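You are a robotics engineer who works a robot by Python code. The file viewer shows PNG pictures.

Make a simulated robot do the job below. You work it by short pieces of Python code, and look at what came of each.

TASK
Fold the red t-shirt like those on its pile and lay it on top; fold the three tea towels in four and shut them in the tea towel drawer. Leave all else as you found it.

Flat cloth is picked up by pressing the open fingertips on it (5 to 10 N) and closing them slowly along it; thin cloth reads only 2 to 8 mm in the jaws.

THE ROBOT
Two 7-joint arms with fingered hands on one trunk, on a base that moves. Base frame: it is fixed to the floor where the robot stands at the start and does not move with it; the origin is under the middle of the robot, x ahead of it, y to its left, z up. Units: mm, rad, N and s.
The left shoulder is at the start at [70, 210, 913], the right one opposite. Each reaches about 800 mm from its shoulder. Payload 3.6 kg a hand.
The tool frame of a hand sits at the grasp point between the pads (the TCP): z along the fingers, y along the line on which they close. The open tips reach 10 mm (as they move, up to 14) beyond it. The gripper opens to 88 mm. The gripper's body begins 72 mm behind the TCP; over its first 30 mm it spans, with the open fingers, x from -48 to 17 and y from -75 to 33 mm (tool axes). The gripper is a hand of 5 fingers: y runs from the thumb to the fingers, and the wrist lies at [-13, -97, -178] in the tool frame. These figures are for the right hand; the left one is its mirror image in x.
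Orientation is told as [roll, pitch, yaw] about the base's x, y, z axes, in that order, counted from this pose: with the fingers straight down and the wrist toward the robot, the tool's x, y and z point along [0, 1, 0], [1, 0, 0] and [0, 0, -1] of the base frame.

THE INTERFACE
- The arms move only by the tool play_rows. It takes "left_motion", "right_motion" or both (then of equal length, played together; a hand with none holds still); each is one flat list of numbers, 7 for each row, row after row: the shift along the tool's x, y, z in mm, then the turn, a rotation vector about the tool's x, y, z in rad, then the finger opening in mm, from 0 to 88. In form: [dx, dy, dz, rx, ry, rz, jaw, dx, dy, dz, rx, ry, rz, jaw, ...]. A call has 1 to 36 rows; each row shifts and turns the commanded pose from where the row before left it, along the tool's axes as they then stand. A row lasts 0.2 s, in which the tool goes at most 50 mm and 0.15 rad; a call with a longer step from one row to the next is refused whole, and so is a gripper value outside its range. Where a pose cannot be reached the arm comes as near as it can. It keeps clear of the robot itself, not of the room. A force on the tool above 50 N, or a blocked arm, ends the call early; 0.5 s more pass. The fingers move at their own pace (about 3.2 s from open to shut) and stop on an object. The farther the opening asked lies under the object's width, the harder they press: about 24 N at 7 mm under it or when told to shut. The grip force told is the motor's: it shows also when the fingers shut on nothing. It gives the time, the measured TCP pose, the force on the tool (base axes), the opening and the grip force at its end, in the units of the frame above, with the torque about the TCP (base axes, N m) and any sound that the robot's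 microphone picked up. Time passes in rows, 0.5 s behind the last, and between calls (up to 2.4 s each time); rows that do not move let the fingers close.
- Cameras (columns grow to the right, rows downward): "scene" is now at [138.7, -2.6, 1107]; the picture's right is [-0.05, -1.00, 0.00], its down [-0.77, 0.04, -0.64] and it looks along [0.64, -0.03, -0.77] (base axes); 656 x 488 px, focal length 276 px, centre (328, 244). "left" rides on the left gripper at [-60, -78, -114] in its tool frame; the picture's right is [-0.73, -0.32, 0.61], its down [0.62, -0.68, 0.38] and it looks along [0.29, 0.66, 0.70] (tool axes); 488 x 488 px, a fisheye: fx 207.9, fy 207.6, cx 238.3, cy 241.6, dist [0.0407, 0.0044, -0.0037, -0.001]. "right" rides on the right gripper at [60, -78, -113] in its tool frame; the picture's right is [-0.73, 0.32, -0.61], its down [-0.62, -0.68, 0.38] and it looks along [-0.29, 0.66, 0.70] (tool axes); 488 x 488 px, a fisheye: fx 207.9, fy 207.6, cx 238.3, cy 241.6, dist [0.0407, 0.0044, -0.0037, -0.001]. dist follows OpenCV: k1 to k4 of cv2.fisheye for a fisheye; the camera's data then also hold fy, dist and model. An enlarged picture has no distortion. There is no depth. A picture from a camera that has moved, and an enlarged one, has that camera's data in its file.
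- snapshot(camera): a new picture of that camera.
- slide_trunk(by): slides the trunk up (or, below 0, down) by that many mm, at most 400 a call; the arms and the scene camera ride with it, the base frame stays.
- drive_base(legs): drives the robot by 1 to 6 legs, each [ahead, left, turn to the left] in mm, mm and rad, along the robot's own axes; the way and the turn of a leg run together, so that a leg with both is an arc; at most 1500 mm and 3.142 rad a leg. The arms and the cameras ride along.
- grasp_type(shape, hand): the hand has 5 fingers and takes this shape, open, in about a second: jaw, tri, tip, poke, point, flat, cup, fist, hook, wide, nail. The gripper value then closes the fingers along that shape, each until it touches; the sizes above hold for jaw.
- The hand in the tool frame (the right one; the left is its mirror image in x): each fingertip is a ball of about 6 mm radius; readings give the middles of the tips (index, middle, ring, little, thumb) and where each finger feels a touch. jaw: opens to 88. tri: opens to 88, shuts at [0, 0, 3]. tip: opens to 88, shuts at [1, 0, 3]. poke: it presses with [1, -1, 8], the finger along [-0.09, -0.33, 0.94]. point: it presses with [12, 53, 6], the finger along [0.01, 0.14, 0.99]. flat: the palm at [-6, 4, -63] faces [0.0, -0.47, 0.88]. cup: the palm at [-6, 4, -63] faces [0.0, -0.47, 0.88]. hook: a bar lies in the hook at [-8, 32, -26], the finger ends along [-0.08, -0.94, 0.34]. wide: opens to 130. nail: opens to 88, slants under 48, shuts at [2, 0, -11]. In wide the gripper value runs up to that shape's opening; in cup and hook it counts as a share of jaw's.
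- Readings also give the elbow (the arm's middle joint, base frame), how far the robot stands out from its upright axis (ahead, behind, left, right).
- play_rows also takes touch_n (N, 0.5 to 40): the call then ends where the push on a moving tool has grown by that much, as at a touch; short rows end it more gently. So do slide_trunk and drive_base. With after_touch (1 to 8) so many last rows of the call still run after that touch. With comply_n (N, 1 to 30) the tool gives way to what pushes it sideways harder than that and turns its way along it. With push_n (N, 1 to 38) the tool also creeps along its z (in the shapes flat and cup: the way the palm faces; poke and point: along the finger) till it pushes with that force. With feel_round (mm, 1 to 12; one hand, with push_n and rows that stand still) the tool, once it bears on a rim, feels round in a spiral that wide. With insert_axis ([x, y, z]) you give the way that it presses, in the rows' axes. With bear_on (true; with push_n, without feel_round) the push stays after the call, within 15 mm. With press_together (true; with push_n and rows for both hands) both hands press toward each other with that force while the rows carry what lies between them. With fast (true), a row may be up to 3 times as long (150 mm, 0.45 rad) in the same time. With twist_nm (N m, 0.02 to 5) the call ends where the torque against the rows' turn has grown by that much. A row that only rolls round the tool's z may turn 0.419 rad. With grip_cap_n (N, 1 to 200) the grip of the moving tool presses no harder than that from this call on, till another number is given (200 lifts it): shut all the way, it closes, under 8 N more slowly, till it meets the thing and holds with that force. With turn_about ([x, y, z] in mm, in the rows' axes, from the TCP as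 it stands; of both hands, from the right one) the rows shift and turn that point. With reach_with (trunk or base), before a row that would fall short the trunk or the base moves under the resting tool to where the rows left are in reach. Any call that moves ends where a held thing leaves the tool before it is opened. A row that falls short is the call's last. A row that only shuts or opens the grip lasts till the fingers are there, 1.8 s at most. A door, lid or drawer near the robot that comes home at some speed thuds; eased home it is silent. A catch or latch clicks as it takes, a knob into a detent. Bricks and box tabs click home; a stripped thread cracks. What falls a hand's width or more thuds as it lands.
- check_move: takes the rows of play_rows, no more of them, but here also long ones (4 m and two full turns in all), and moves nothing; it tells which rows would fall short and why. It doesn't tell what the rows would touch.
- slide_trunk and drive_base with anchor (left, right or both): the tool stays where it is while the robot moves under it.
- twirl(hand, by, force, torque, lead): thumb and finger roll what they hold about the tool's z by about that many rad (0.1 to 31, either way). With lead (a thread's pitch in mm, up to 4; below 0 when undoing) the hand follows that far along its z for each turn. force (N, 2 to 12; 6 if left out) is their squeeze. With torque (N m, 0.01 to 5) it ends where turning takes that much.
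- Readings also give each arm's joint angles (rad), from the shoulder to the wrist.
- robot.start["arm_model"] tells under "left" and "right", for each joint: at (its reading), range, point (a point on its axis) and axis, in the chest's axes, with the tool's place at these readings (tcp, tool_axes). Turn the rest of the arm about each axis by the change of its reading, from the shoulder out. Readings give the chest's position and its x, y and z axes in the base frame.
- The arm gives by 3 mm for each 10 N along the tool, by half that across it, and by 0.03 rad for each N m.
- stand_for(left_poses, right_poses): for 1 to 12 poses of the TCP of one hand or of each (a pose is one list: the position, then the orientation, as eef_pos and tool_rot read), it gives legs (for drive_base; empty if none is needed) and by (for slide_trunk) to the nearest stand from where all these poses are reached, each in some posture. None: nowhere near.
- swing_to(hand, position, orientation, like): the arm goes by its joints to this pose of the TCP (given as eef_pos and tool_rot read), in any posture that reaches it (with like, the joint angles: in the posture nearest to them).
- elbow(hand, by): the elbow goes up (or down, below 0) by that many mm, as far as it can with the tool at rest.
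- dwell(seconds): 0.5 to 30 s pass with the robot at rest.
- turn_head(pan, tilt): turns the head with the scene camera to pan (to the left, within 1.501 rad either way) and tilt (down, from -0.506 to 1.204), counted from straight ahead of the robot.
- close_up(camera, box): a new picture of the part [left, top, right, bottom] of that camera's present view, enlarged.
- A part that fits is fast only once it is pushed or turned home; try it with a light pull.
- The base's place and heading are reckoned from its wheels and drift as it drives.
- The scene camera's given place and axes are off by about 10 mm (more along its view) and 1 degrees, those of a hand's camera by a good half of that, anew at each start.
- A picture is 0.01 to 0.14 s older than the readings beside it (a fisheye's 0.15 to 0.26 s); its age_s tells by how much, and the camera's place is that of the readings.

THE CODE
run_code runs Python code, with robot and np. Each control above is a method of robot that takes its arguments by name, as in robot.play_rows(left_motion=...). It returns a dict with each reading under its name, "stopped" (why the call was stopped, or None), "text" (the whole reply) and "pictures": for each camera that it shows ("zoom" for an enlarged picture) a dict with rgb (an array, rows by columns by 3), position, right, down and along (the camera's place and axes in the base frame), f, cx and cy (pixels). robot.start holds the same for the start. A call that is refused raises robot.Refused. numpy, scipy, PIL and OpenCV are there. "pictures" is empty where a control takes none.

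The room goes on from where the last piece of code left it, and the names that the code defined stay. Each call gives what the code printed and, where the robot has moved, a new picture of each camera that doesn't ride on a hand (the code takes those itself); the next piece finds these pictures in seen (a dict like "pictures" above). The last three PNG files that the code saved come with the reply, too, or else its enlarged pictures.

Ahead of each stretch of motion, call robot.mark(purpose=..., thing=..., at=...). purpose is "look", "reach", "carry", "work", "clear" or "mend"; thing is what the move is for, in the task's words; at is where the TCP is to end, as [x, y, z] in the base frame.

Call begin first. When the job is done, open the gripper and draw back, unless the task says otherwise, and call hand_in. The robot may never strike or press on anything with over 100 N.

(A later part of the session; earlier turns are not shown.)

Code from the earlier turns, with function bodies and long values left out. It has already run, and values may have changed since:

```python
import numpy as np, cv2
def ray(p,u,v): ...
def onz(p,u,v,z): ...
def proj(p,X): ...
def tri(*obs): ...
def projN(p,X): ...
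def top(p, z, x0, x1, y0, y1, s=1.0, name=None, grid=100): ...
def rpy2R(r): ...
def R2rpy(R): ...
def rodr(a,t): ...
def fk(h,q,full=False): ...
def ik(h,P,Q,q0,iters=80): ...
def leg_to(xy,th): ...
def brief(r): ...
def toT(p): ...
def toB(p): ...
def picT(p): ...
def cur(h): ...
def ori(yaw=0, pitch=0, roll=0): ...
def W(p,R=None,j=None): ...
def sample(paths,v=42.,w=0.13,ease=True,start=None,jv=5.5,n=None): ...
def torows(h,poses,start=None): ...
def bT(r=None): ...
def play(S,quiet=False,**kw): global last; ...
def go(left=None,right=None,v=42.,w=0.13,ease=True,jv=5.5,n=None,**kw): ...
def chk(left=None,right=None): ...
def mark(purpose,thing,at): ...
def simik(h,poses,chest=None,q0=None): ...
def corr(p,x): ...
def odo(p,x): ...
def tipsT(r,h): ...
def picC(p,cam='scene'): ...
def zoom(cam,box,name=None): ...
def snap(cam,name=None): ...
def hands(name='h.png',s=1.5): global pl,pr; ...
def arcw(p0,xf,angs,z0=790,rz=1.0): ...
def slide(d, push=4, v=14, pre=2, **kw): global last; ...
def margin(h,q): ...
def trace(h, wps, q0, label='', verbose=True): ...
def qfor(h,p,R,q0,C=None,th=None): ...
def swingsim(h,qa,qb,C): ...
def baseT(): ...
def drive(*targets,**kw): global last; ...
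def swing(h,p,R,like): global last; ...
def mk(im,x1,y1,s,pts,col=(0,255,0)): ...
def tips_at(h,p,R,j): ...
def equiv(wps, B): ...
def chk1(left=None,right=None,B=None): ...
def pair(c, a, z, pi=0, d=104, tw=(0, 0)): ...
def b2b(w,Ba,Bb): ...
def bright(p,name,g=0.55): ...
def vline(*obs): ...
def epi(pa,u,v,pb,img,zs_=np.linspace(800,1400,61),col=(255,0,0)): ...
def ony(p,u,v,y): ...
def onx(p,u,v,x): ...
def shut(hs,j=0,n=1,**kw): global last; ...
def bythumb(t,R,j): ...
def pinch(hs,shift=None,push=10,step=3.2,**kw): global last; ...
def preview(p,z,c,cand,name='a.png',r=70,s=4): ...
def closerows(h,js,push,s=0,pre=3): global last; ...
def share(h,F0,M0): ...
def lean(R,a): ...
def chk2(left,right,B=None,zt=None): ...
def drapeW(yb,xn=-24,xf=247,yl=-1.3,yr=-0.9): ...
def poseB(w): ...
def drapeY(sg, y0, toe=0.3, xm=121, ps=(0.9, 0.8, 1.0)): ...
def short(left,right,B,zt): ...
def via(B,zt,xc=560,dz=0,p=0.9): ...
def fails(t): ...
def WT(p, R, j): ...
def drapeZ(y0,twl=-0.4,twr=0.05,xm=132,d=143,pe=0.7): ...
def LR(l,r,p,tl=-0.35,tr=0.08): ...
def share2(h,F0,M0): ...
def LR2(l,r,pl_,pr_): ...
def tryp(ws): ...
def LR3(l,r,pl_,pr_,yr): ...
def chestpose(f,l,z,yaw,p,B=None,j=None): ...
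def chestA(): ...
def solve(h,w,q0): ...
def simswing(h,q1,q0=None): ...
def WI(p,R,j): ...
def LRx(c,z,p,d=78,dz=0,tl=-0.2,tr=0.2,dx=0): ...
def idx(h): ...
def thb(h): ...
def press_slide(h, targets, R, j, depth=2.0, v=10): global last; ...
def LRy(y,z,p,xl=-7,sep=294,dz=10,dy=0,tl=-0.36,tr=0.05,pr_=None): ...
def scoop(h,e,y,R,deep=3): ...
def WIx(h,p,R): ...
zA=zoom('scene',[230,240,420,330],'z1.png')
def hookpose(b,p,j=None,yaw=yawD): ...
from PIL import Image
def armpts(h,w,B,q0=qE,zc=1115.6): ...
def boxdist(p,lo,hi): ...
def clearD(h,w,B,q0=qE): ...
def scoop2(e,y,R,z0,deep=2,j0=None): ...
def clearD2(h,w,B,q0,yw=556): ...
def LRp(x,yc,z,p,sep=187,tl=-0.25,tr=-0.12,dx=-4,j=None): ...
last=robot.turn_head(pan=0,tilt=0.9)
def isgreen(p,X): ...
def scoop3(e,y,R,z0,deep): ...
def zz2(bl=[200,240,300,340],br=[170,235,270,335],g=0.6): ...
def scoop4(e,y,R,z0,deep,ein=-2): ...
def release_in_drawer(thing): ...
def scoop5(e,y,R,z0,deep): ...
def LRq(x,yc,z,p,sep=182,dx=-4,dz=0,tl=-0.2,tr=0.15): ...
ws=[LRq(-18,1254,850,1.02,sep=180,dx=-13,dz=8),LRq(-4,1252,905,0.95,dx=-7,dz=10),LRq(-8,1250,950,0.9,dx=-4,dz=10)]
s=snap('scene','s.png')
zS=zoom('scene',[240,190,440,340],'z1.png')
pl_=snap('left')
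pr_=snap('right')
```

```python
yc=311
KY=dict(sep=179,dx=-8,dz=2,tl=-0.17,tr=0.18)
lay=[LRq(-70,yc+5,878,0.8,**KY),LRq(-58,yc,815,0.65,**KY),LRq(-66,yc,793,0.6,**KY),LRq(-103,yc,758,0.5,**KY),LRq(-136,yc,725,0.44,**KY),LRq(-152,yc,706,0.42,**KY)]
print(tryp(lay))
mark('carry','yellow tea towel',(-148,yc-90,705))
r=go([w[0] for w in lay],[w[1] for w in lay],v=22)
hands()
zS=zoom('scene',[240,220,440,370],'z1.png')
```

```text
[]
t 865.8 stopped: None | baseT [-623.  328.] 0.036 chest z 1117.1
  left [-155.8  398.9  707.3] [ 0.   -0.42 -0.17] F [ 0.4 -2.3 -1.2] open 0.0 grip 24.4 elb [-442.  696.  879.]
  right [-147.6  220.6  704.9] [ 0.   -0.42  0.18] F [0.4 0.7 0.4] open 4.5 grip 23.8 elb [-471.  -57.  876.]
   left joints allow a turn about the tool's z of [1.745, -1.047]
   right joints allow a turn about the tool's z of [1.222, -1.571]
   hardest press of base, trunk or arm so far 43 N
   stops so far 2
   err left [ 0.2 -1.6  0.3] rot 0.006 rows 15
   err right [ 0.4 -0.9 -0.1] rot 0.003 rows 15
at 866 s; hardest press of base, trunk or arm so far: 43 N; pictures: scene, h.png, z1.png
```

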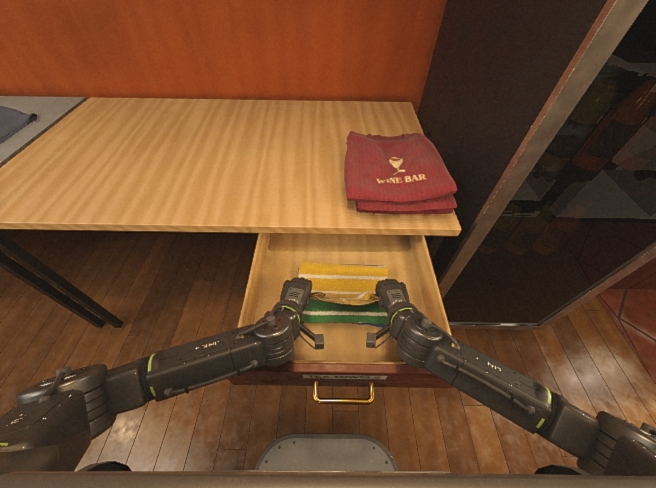

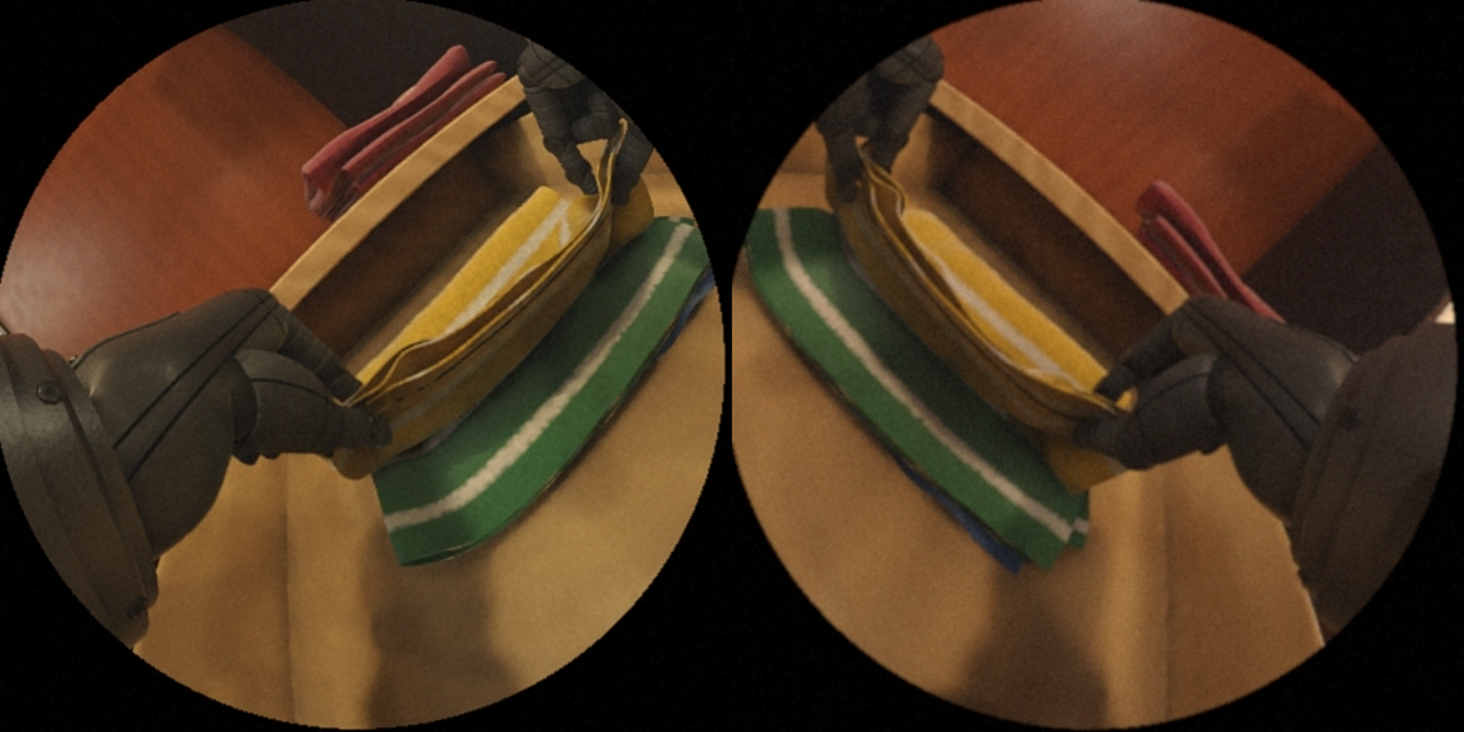

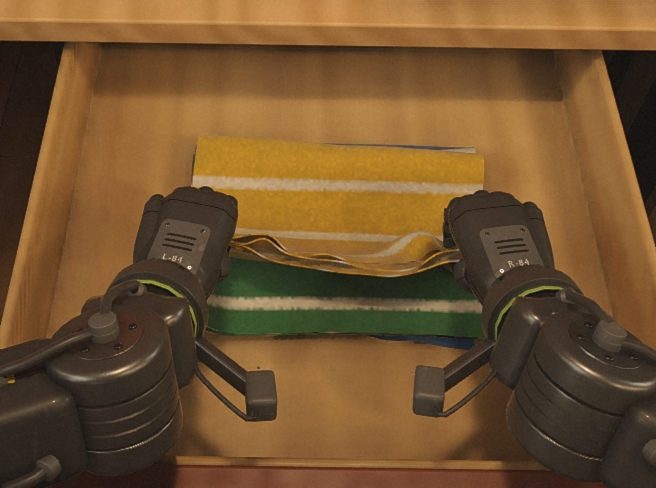

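```python
release_in_drawer('yellow tea towel')
hands()
zS=zoom('scene',[270,240,420,352],'z1.png')
```

```text
24.8 24.8
t 870.1 stopped: None | baseT [-623.  328.] 0.036 chest z 1116.5
  left [-203.1  405.2  772.6] [-0.01 -0.5  -0.17] F [ 0.5 -1.  -1.8] open 28.3 grip 0.0 elb [-465.  724.  889.]
  right [-199.6  213.3  769.5] [ 0.   -0.5   0.16] F [-0.  -0.9  0.2] open 28.3 grip 0.0 elb [-502.  -85.  891.]
   left joints allow a turn about the tool's z of [1.745, -1.047]
   right joints allow a turn about the tool's z of [1.222, -4.712]
   hardest press of base, trunk or arm so far 43 N
   stops so far 2
   err left [ 0.3  0.4 -0. ] rot 0.008 rows 9
   err right [-0.2  0.3 -0.2] rot 0.002 rows 9
at 870 s; hardest press of base, trunk or arm so far: 43 N; pictures: scene, h.png, z1.png
```

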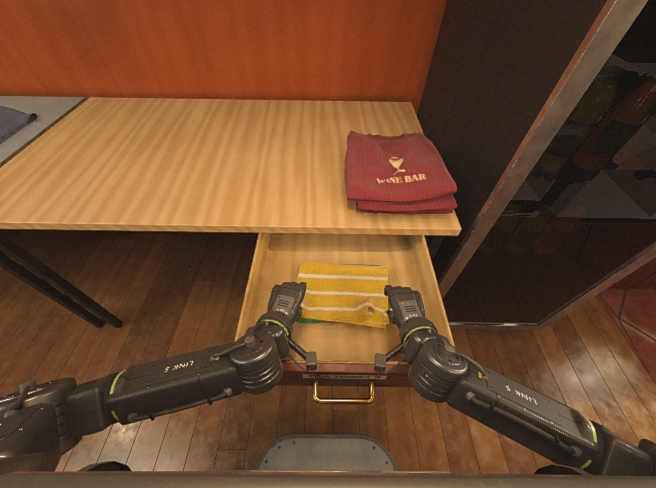

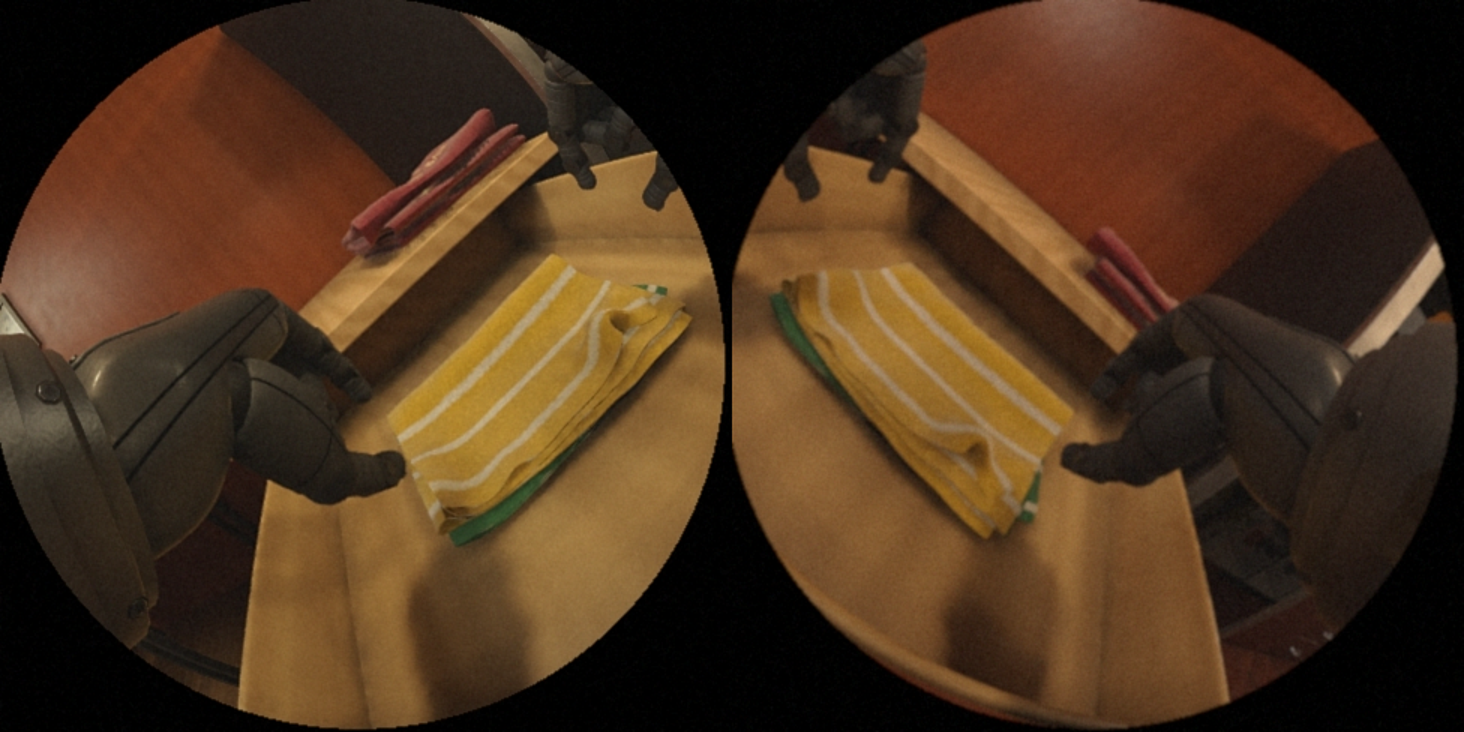

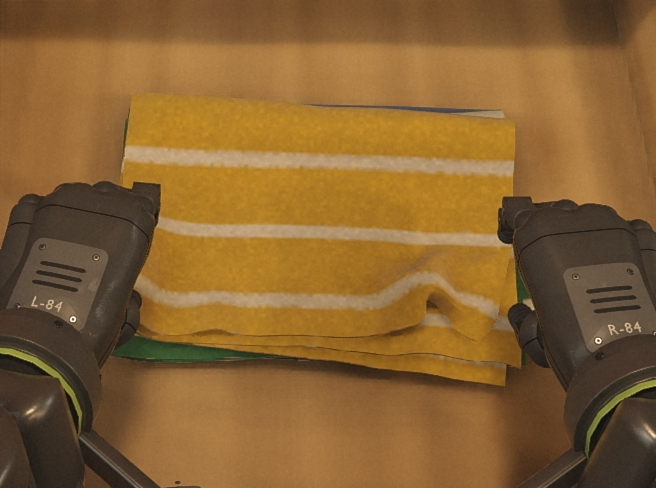

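```python
pl_=snap('left'); pr_=snap('right')
print('hump',tri((zS,430,278),(pl_,610/1.5,309/1.5)),tri((zS,430,278),(pr_,975/1.5-488,430/1.5)))
print('spine L',tri((zS,132,95),(pr_,911/1.5-488,263/1.5)),'spine R',tri((zS,514,122),(pl_,553/1.5,255/1.5)))
print('near L',tri((pl_,440/1.5,517/1.5),(pr_,783/1.5-488,282/1.5)))
print('corners R: top',np.round(onz(zS,482,343,676)),'2nd',np.round(onz(zS,520,367,670)),'3rd',np.round(onz(zS,505,386,665)))
a1=zoom('left',[370,170,470,270]); a2=zoom('right',[110,265,210,365])
im=np.hstack([a1['rgb'],a2['rgb']]); im=np.clip((im/255.)**0.8*255,0,255).astype(np.uint8)
Image.fromarray(im).resize((1464,732),Image.BICUBIC).save('hz.png')
```

```text
hump (array([-167.9,  244. ,  691.2]), [3.8, 3.8]) (array([-162.1,  247.6,  685.1]), [2.6, 2.6])
spine L (array([-33.1, 432.1, 677.6]), [2.7, 2.7]) spine R (array([-55.4, 187.1, 692.8]), [1.7, 1.7])
near L (array([-191.6,  426.4,  676.1]), [4.0, 4.0])
corners R: top [-196.  216.  676.] 2nd [-206.  194.  670.] 3rd [-216.  203.  665.]
at 870 s; hardest press of base, trunk or arm so far: 43 N; pictures: hz.png
```

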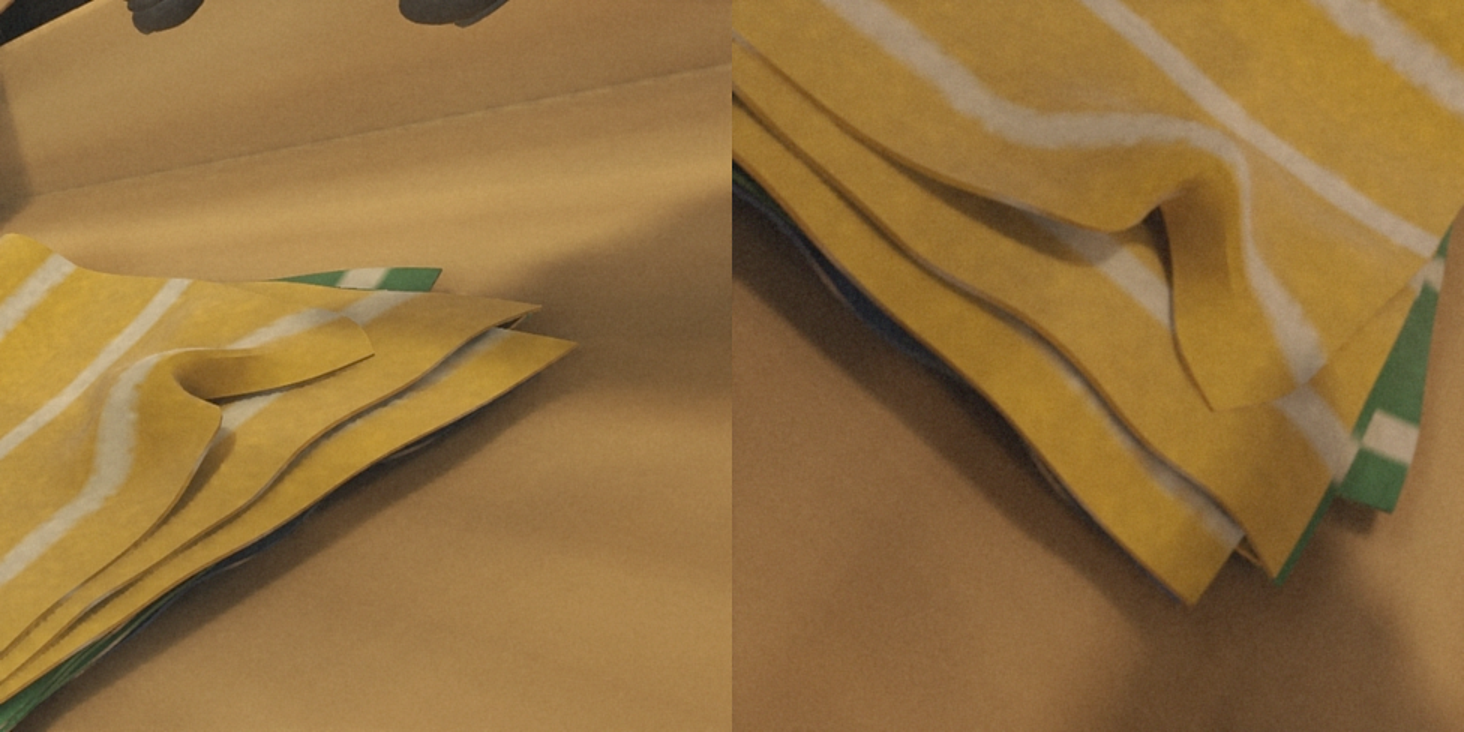

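```python
s=snap('scene','s.png')
f1=onz(s,219,372,748); f2=onz(s,472,375,748); print('front top edge',f1,f2)
print('table edge',onz(s,150,224,780),onz(s,455,229,780))
yawD=0.03; nD=np.array([np.cos(yawD),np.sin(yawD),0])
Rp=ori(0.2,1.0)
pl,Rl=cur('left')
wl=chestpose(340,230,880,-0.2,0.95,j=45)
wsR=[W((-295,202,812),ori(0.18,0.65),10),W((-378,190,790),ori(0.2,0.85),0),W((-372,190,696),Rp,0)]
wsL=[W(pl+(wl[0]-pl)*0.45+[0,0,15],ori(-0.17,0.7),35),W(pl+(wl[0]-pl)*0.8+[0,0,8],ori(-0.17,0.85),42),wl]
p0=np.array([-372,190,696.])
push=[W(p0+nD*d,Rp,0) for d in (100,200,300,385)]
print(tryp(list(zip(wsL+[wl]*4,wsR+push))))
```

```text
front top edge [-354.87257238  551.6123894   748.        ] [-335.79838532   58.96570999  748.        ]
table edge [ -5.14023204 833.81628107 780.        ] [ 21.33861102  17.86100414 780.        ]
['l:2, 3, 4, 5, 6, 7 row 2: joint 4 at its end (1 is at the should', 'r:1 row 1: joint 4 at its end (1 is at the should']
at 870 s; hardest press of base, trunk or arm so far: 43 N; pictures: scene, s.png
```

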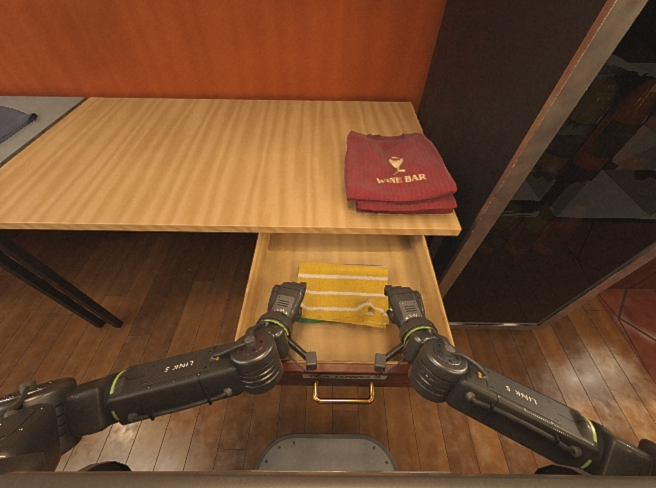

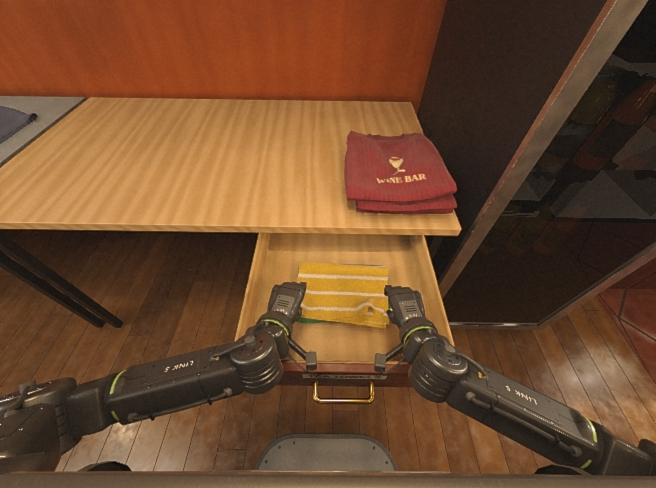

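```python
yawD=0.034; nD=np.array([np.cos(yawD),np.sin(yawD),0])
wl=chestpose(400,220,845,-0.2,1.05,j=45)
wsR=[W((-295,202,780),ori(0.18,0.8),10),W((-372,190,773),ori(0.2,0.98),0),W((-370,190,696),Rp,0)]
wsL=[W(pl+(wl[0]-pl)*0.45+[0,0,8],ori(-0.17,0.75),35),W(pl+(wl[0]-pl)*0.8+[0,0,4],ori(-0.17,0.93),42),wl]
p0=np.array([-370,190,696.])
push=[W(p0+nD*d,Rp,0) for d in (100,200,300,385)]
print(tryp(list(zip(wsL+[wl]*4,wsR+push))))
```

```text
[]
at 870 s; hardest press of base, trunk or arm so far: 43 N; pictures: scene
```

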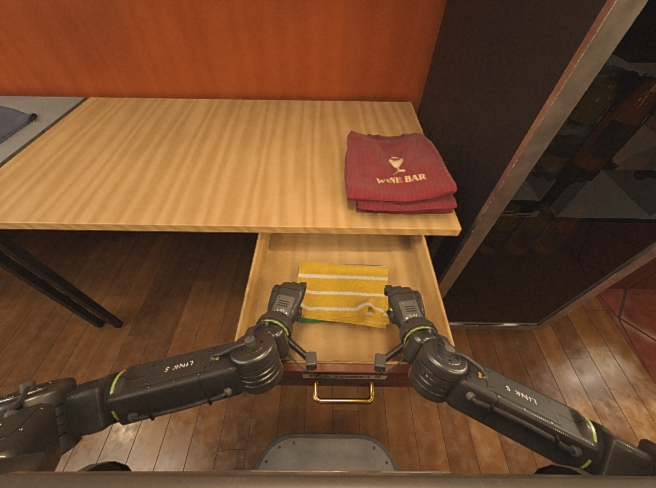

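```python
mark('reach','tea towel drawer',p0)
r=go(wsL,wsR,v=30)
assert last['stopped'] is None
zS=zoom('scene',[270,240,420,352],'z1.png')
mark('work','tea towel drawer',p0+nD*377)
r=go(None,[W(p0+nD*26,Rp,0)],v=8,ease=False,quiet=True)
print(last['right_ft_force'],last.get('right_touch'))
r=go(None,[W(p0+nD*347,Rp,0)],v=20)
s=snap('scene','s.png')
hands()
```

```text
t 872.8 stopped: None | baseT [-623.  328.] 0.036 chest z 1116.4
  left [-231.7  562.5  845.2] [ 0.   -1.05 -0.17] F [ 0.2 -2.3 -4.5] open 44.4 grip 0.2 elb [-548.  827. 1004.]
  right [-369.7  190.4  695.5] [-0.01 -1.    0.21] F [ 0.6 -1.5  1.2] open 0.0 grip 3.0 elb [-631.  -77.  897.]
   left joints allow a turn about the tool's z of [1.396, -1.92]
   right joints allow a turn about the tool's z of [2.967, -1.571]
   hardest press of base, trunk or arm so far 43 N
   stops so far 2
   err left [-0.8  0.3  0.2] rot 0.007 rows 10
   err right [ 0.3  0.4 -0.5] rot 0.004 rows 10
[-6.9, 0.2, 3.1] [[-1.8, 0.6, 5.6], None, None, None, None]
t 878.3 stopped: None | baseT [-623.  328.] 0.036 chest z 1116.3
  left [-232.   563.   845.3] [ 0.   -1.05 -0.17] F [ 0.4 -2.8 -4.1] open 44.4 grip 0.1 elb [-548.  827. 1004.]
  right [-22.5 201.  695.4] [-0.  -1.   0.2] F [-9.   0.9  2.1] open 5.9 grip 2.9 elb [-431.    7.  852.]
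   right_touch [[0.3, -2.3, 6.3], None, None, None, None]
   right joints allow a turn about the tool's z of [1.92, -2.443]
   hardest press of base, trunk or arm so far 43 N
   stops so far 2
   err right [ 0.7 -0.8 -0.6] rot 0.002 rows 18
at 879 s; hardest press of base, trunk or arm so far: 43 N; pictures: scene, z1.png, s.png, h.png
```

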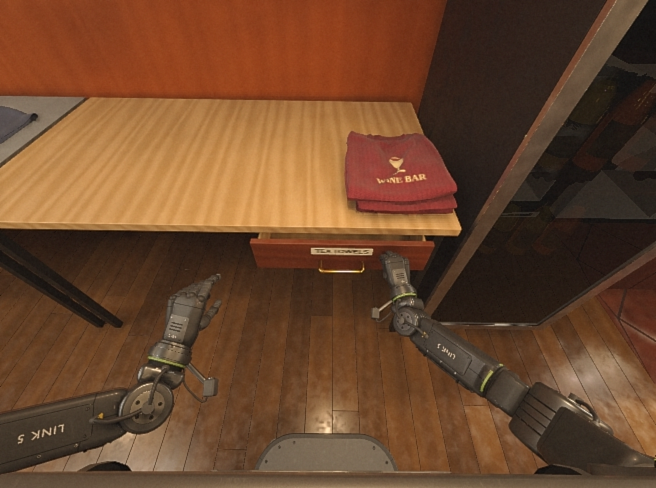

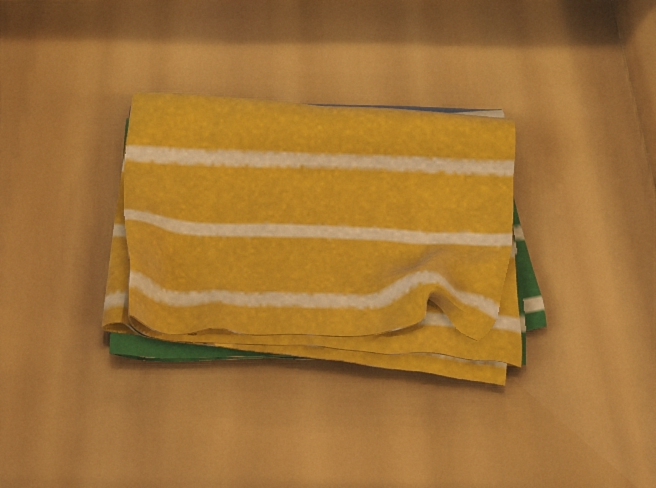

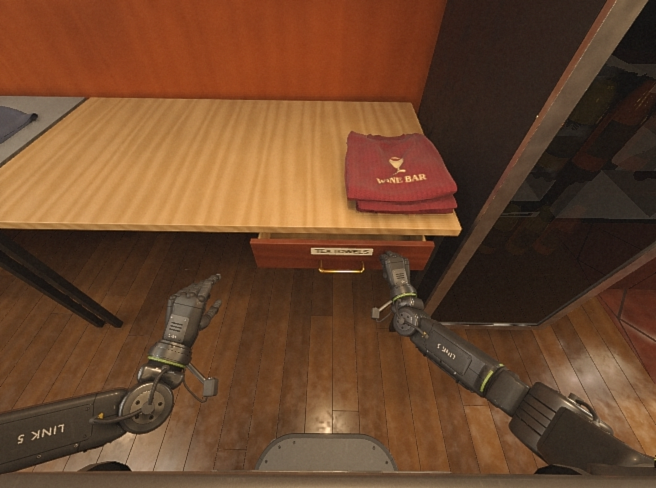

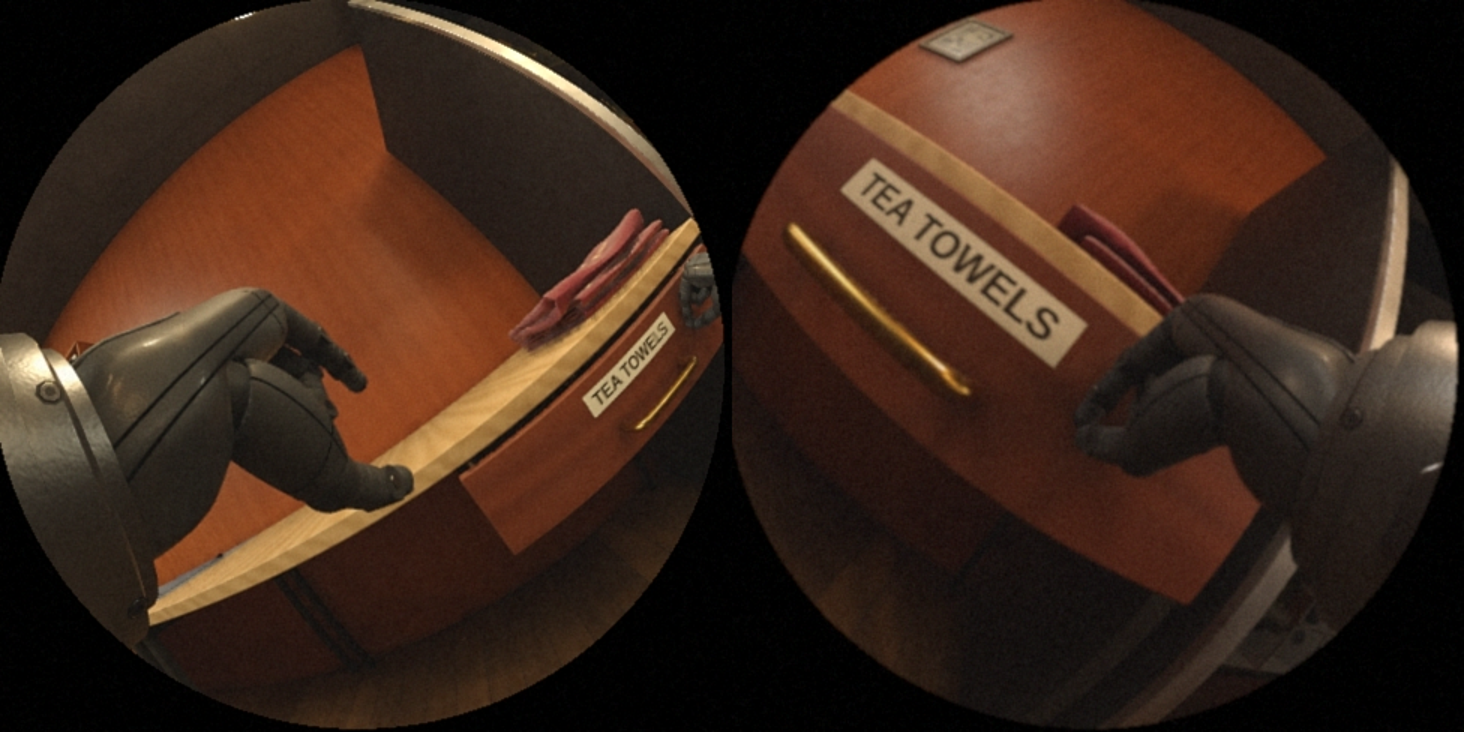

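```python
r=go(None,[W(p0+nD*400,Rp,0)],v=4,ease=False,touch_n=9)
print(last['stopped'],last['right_fingertips'],last.get('right_touch'))
print([l for l in last['text'].split('\n') if 'sound' in l.lower() or 'thud' in l.lower() or 'click' in l.lower()])
s=snap('scene','s.png')
hands()
zS=zoom('scene',[235,200,475,300],'z1.png')
```

```text
t 883.9 stopped: stopped in row 13 (right hand): the force on the tool changed by as much as was asked; the commanded pose now lies on the row's line, as far along as the tool got | baseT [-623.  328.] 0.036 chest z 1116.3
  left [-232.   563.1  845.3] [ 0.   -1.05 -0.17] F [ 0.2 -2.3 -4.4] open 44.4 grip 0.0 elb [-548.  827. 1004.]
  right [ 14.6 203.  696. ] [ 0.  -1.   0.2] F [-10.   -0.1   3.6] open 2.8 grip 5.2 elb [-401.   27.  860.]
   right_touch [[-0.1, -4.8, 4.0], None, None, None, None]
   right joints allow a turn about the tool's z of [1.92, -2.269]
   heard thud
   hardest press of base, trunk or arm so far 43 N
   stops so far 2
   stopped in row 13 (right hand) the force on the tool changed by as much as was asked; the commanded pose now lies on the row's line, as far along as the tool got
   err right [-15.1  -0.6   0. ] rot 0.003 rows 14
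stopped in row 13 (right hand): the force on the tool changed by as much as was asked; the commanded pose now lies on the row's line, as far along as the tool got [[3.7, -2.6, 0.4], [-6.6, -3.2, -43.1], [-20.4, -5.0, -49.2], [-31.2, -7.4, -54.8], [-2.9, -8.4, 1.5]] [[-0.1, -4.8, 4.0], None, None, None, None]
['heard: thud']
at 884 s; hardest press of base, trunk or arm so far: 43 N; pictures: scene, s.png, h.png, z1.png
```

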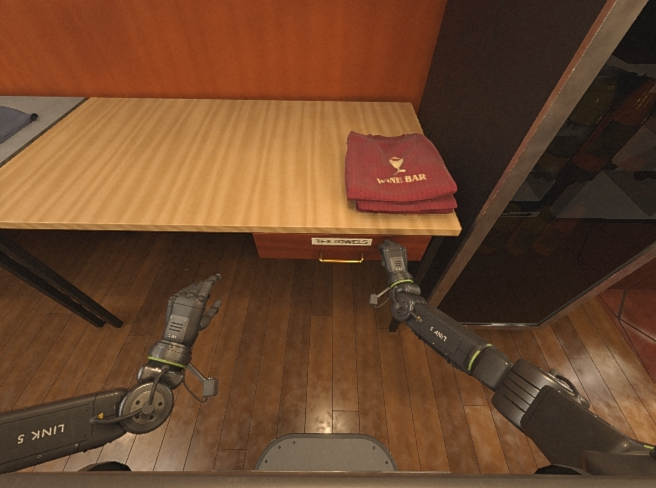

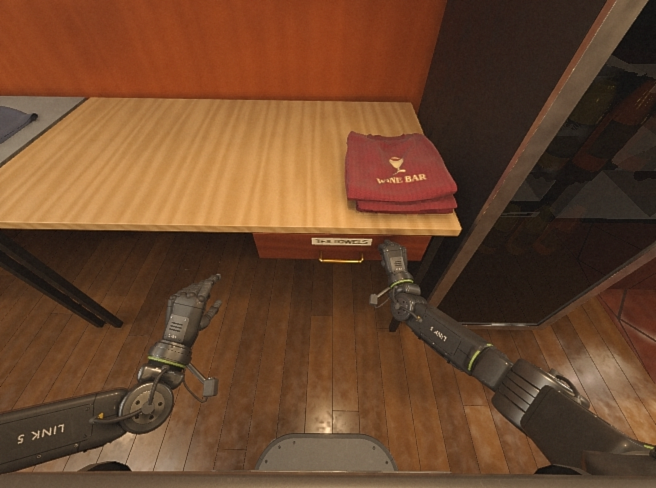

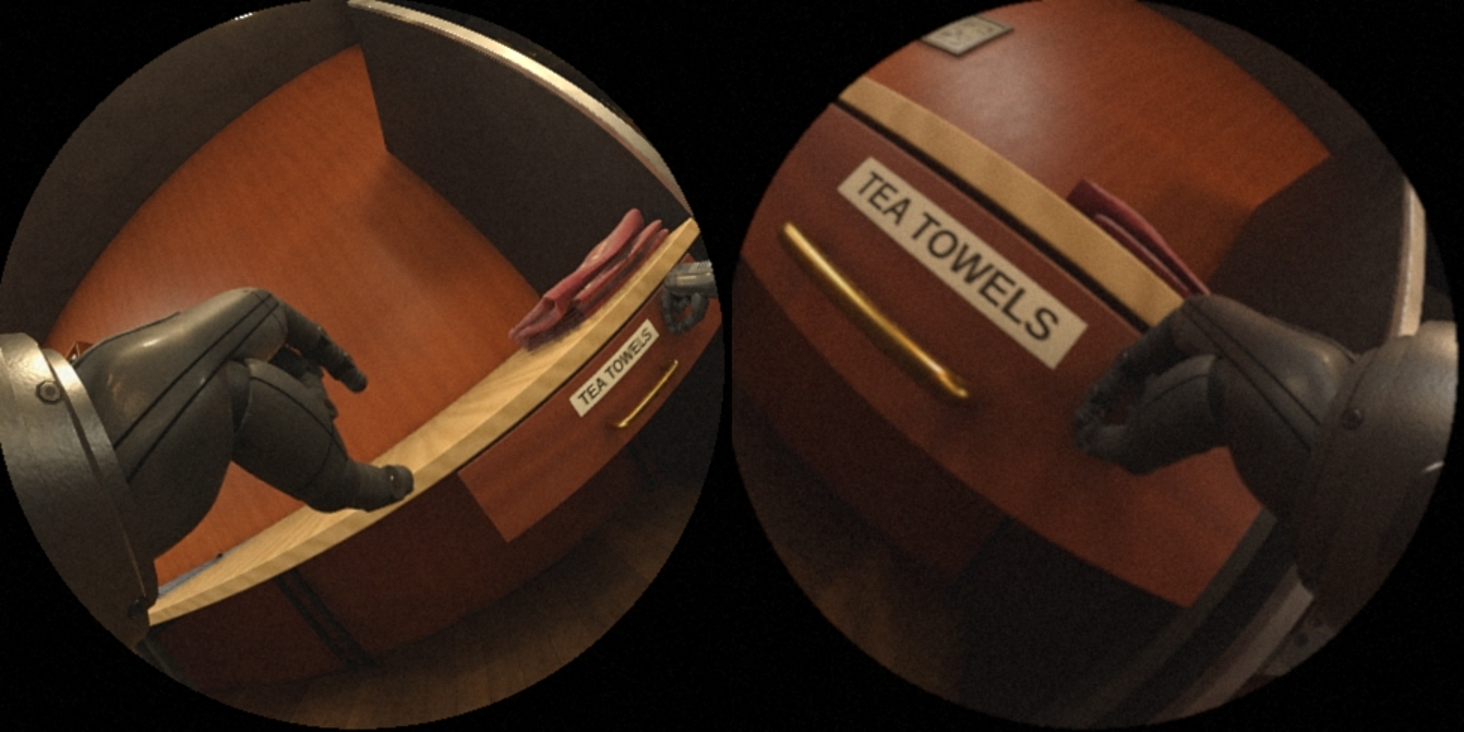

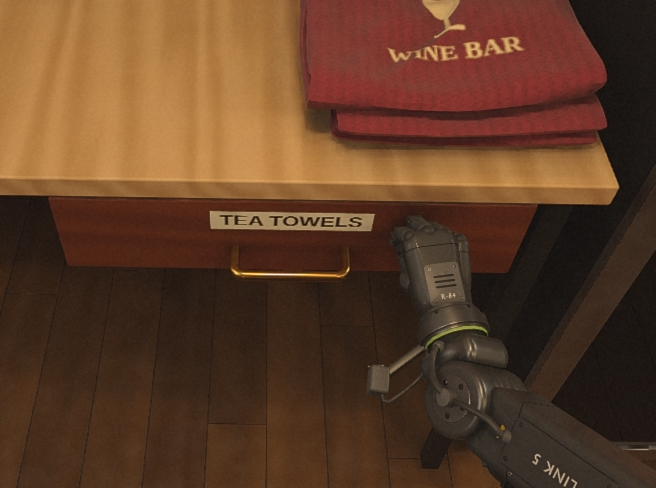

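```python
p1,R1=cur('right')
wr=chestpose(400,-220,830,0.2,1.05,j=88)
wsR=[W(p1-nD*45+[0,0,3],R1,10),W(np.array([-130,165,745.]),ori(0.22,1.02),50),wr]
pl,Rl=cur('left')
wsL=[W(pl,Rl,52),W(pl,Rl,72),W(pl,Rl,88)]
print(tryp(list(zip(wsL,wsR))))
mark('clear','tea towel drawer',wr[0])
r=go(wsL,wsR,v=30)
s=snap('scene','s.png')
zS=zoom('scene',[235,200,475,300],'z1.png')
zP=zoom('scene',[320,115,480,235],'z2.png')
print(last['left_opening'],last['right_opening'])
```

```text
[]
t 888.1 stopped: None | baseT [-623.  328.] 0.036 chest z 1116.3
  left [-231.3  562.2  845.2] [ 0.   -1.05 -0.17] F [ 0.4 -2.6 -4. ] open 80.1 grip 0.1 elb [-548.  827. 1004.]
  right [-212.8  121.9  827.8] [-0.01 -1.05  0.24] F [ 0.9 -1.9  0.5] open 79.4 grip 0.1 elb [-558. -149.  967.]
   left joints allow a turn about the tool's z of [1.396, -1.92]
   right joints allow a turn about the tool's z of [2.094, -1.571]
   hardest press of base, trunk or arm so far 43 N
   stops so far 2
   err left [ 0.7 -0.9 -0.1] rot 0.001 rows 17
   err right [ 2.3 -0.5 -2.2] rot 0.008 rows 17
80.1 79.4
at 889 s; hardest press of base, trunk or arm so far: 43 N; pictures: scene, s.png, z1.png, z2.png
```

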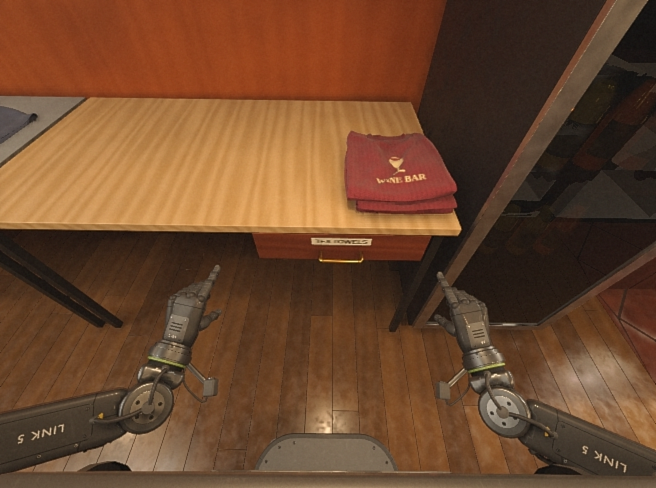

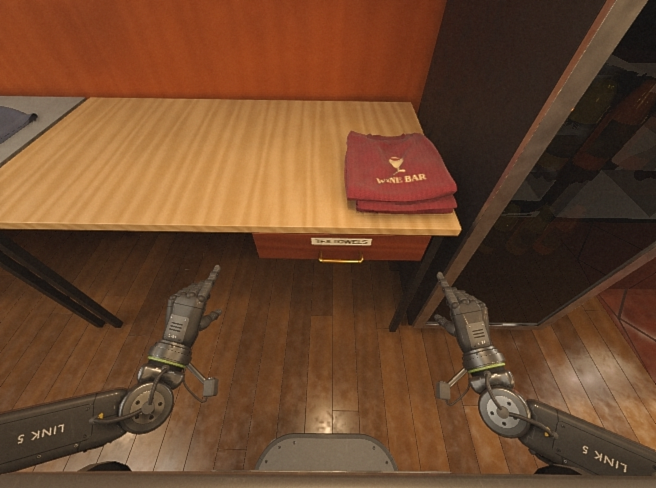

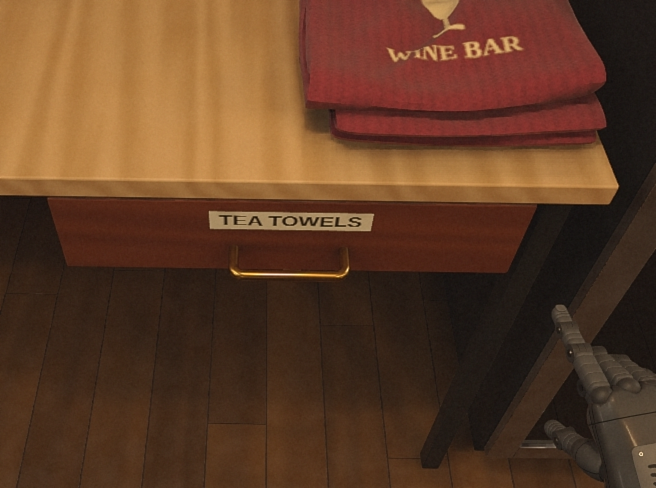

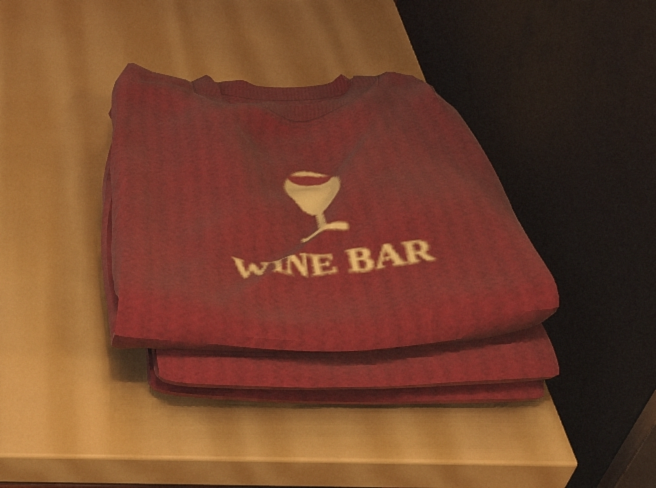

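```python
def frontoff(z,lab,e1,e2):
    E1,E2=onz(z,*e1,750),onz(z,*e2,750)
    P=onz(z,*lab,732)
    t=(E2-E1)/np.linalg.norm(E2-E1); n=np.array([-t[1],t[0],0]); n*=np.sign(n[0])
    return round(float((P-E1)@n),1)
print('before',frontoff(zA,(239,227),(30,254),(608,137)),'now',frontoff(zS,(209,211),(48,196),(538,203)))
print(last['text'][-330:])
```

```text
before -0.6 now -1.6
wn, up): [-652.0, 288.0]
robot x, y, heading: [29.7, 414.3, -0.157]
stands out: [430.0, 270.0, 560.0, 550.0]
chest position: [31.4, 413.8, 1116.3]
chest axes: [[0.9883, -0.1527, -0.0009], [0.1527, 0.9883, 0.0], [0.0009, -0.0001, 1.0]]
head pan, tilt: [0.002, 0.901]
hardest press of base, trunk or arm so far: 43 N
stops so far: 2
at 889 s; hardest press of base, trunk or arm so far: 43 N; pictures: none, as the robot has not moved
```

Request:
hand_in()

```text
Handed in.
```

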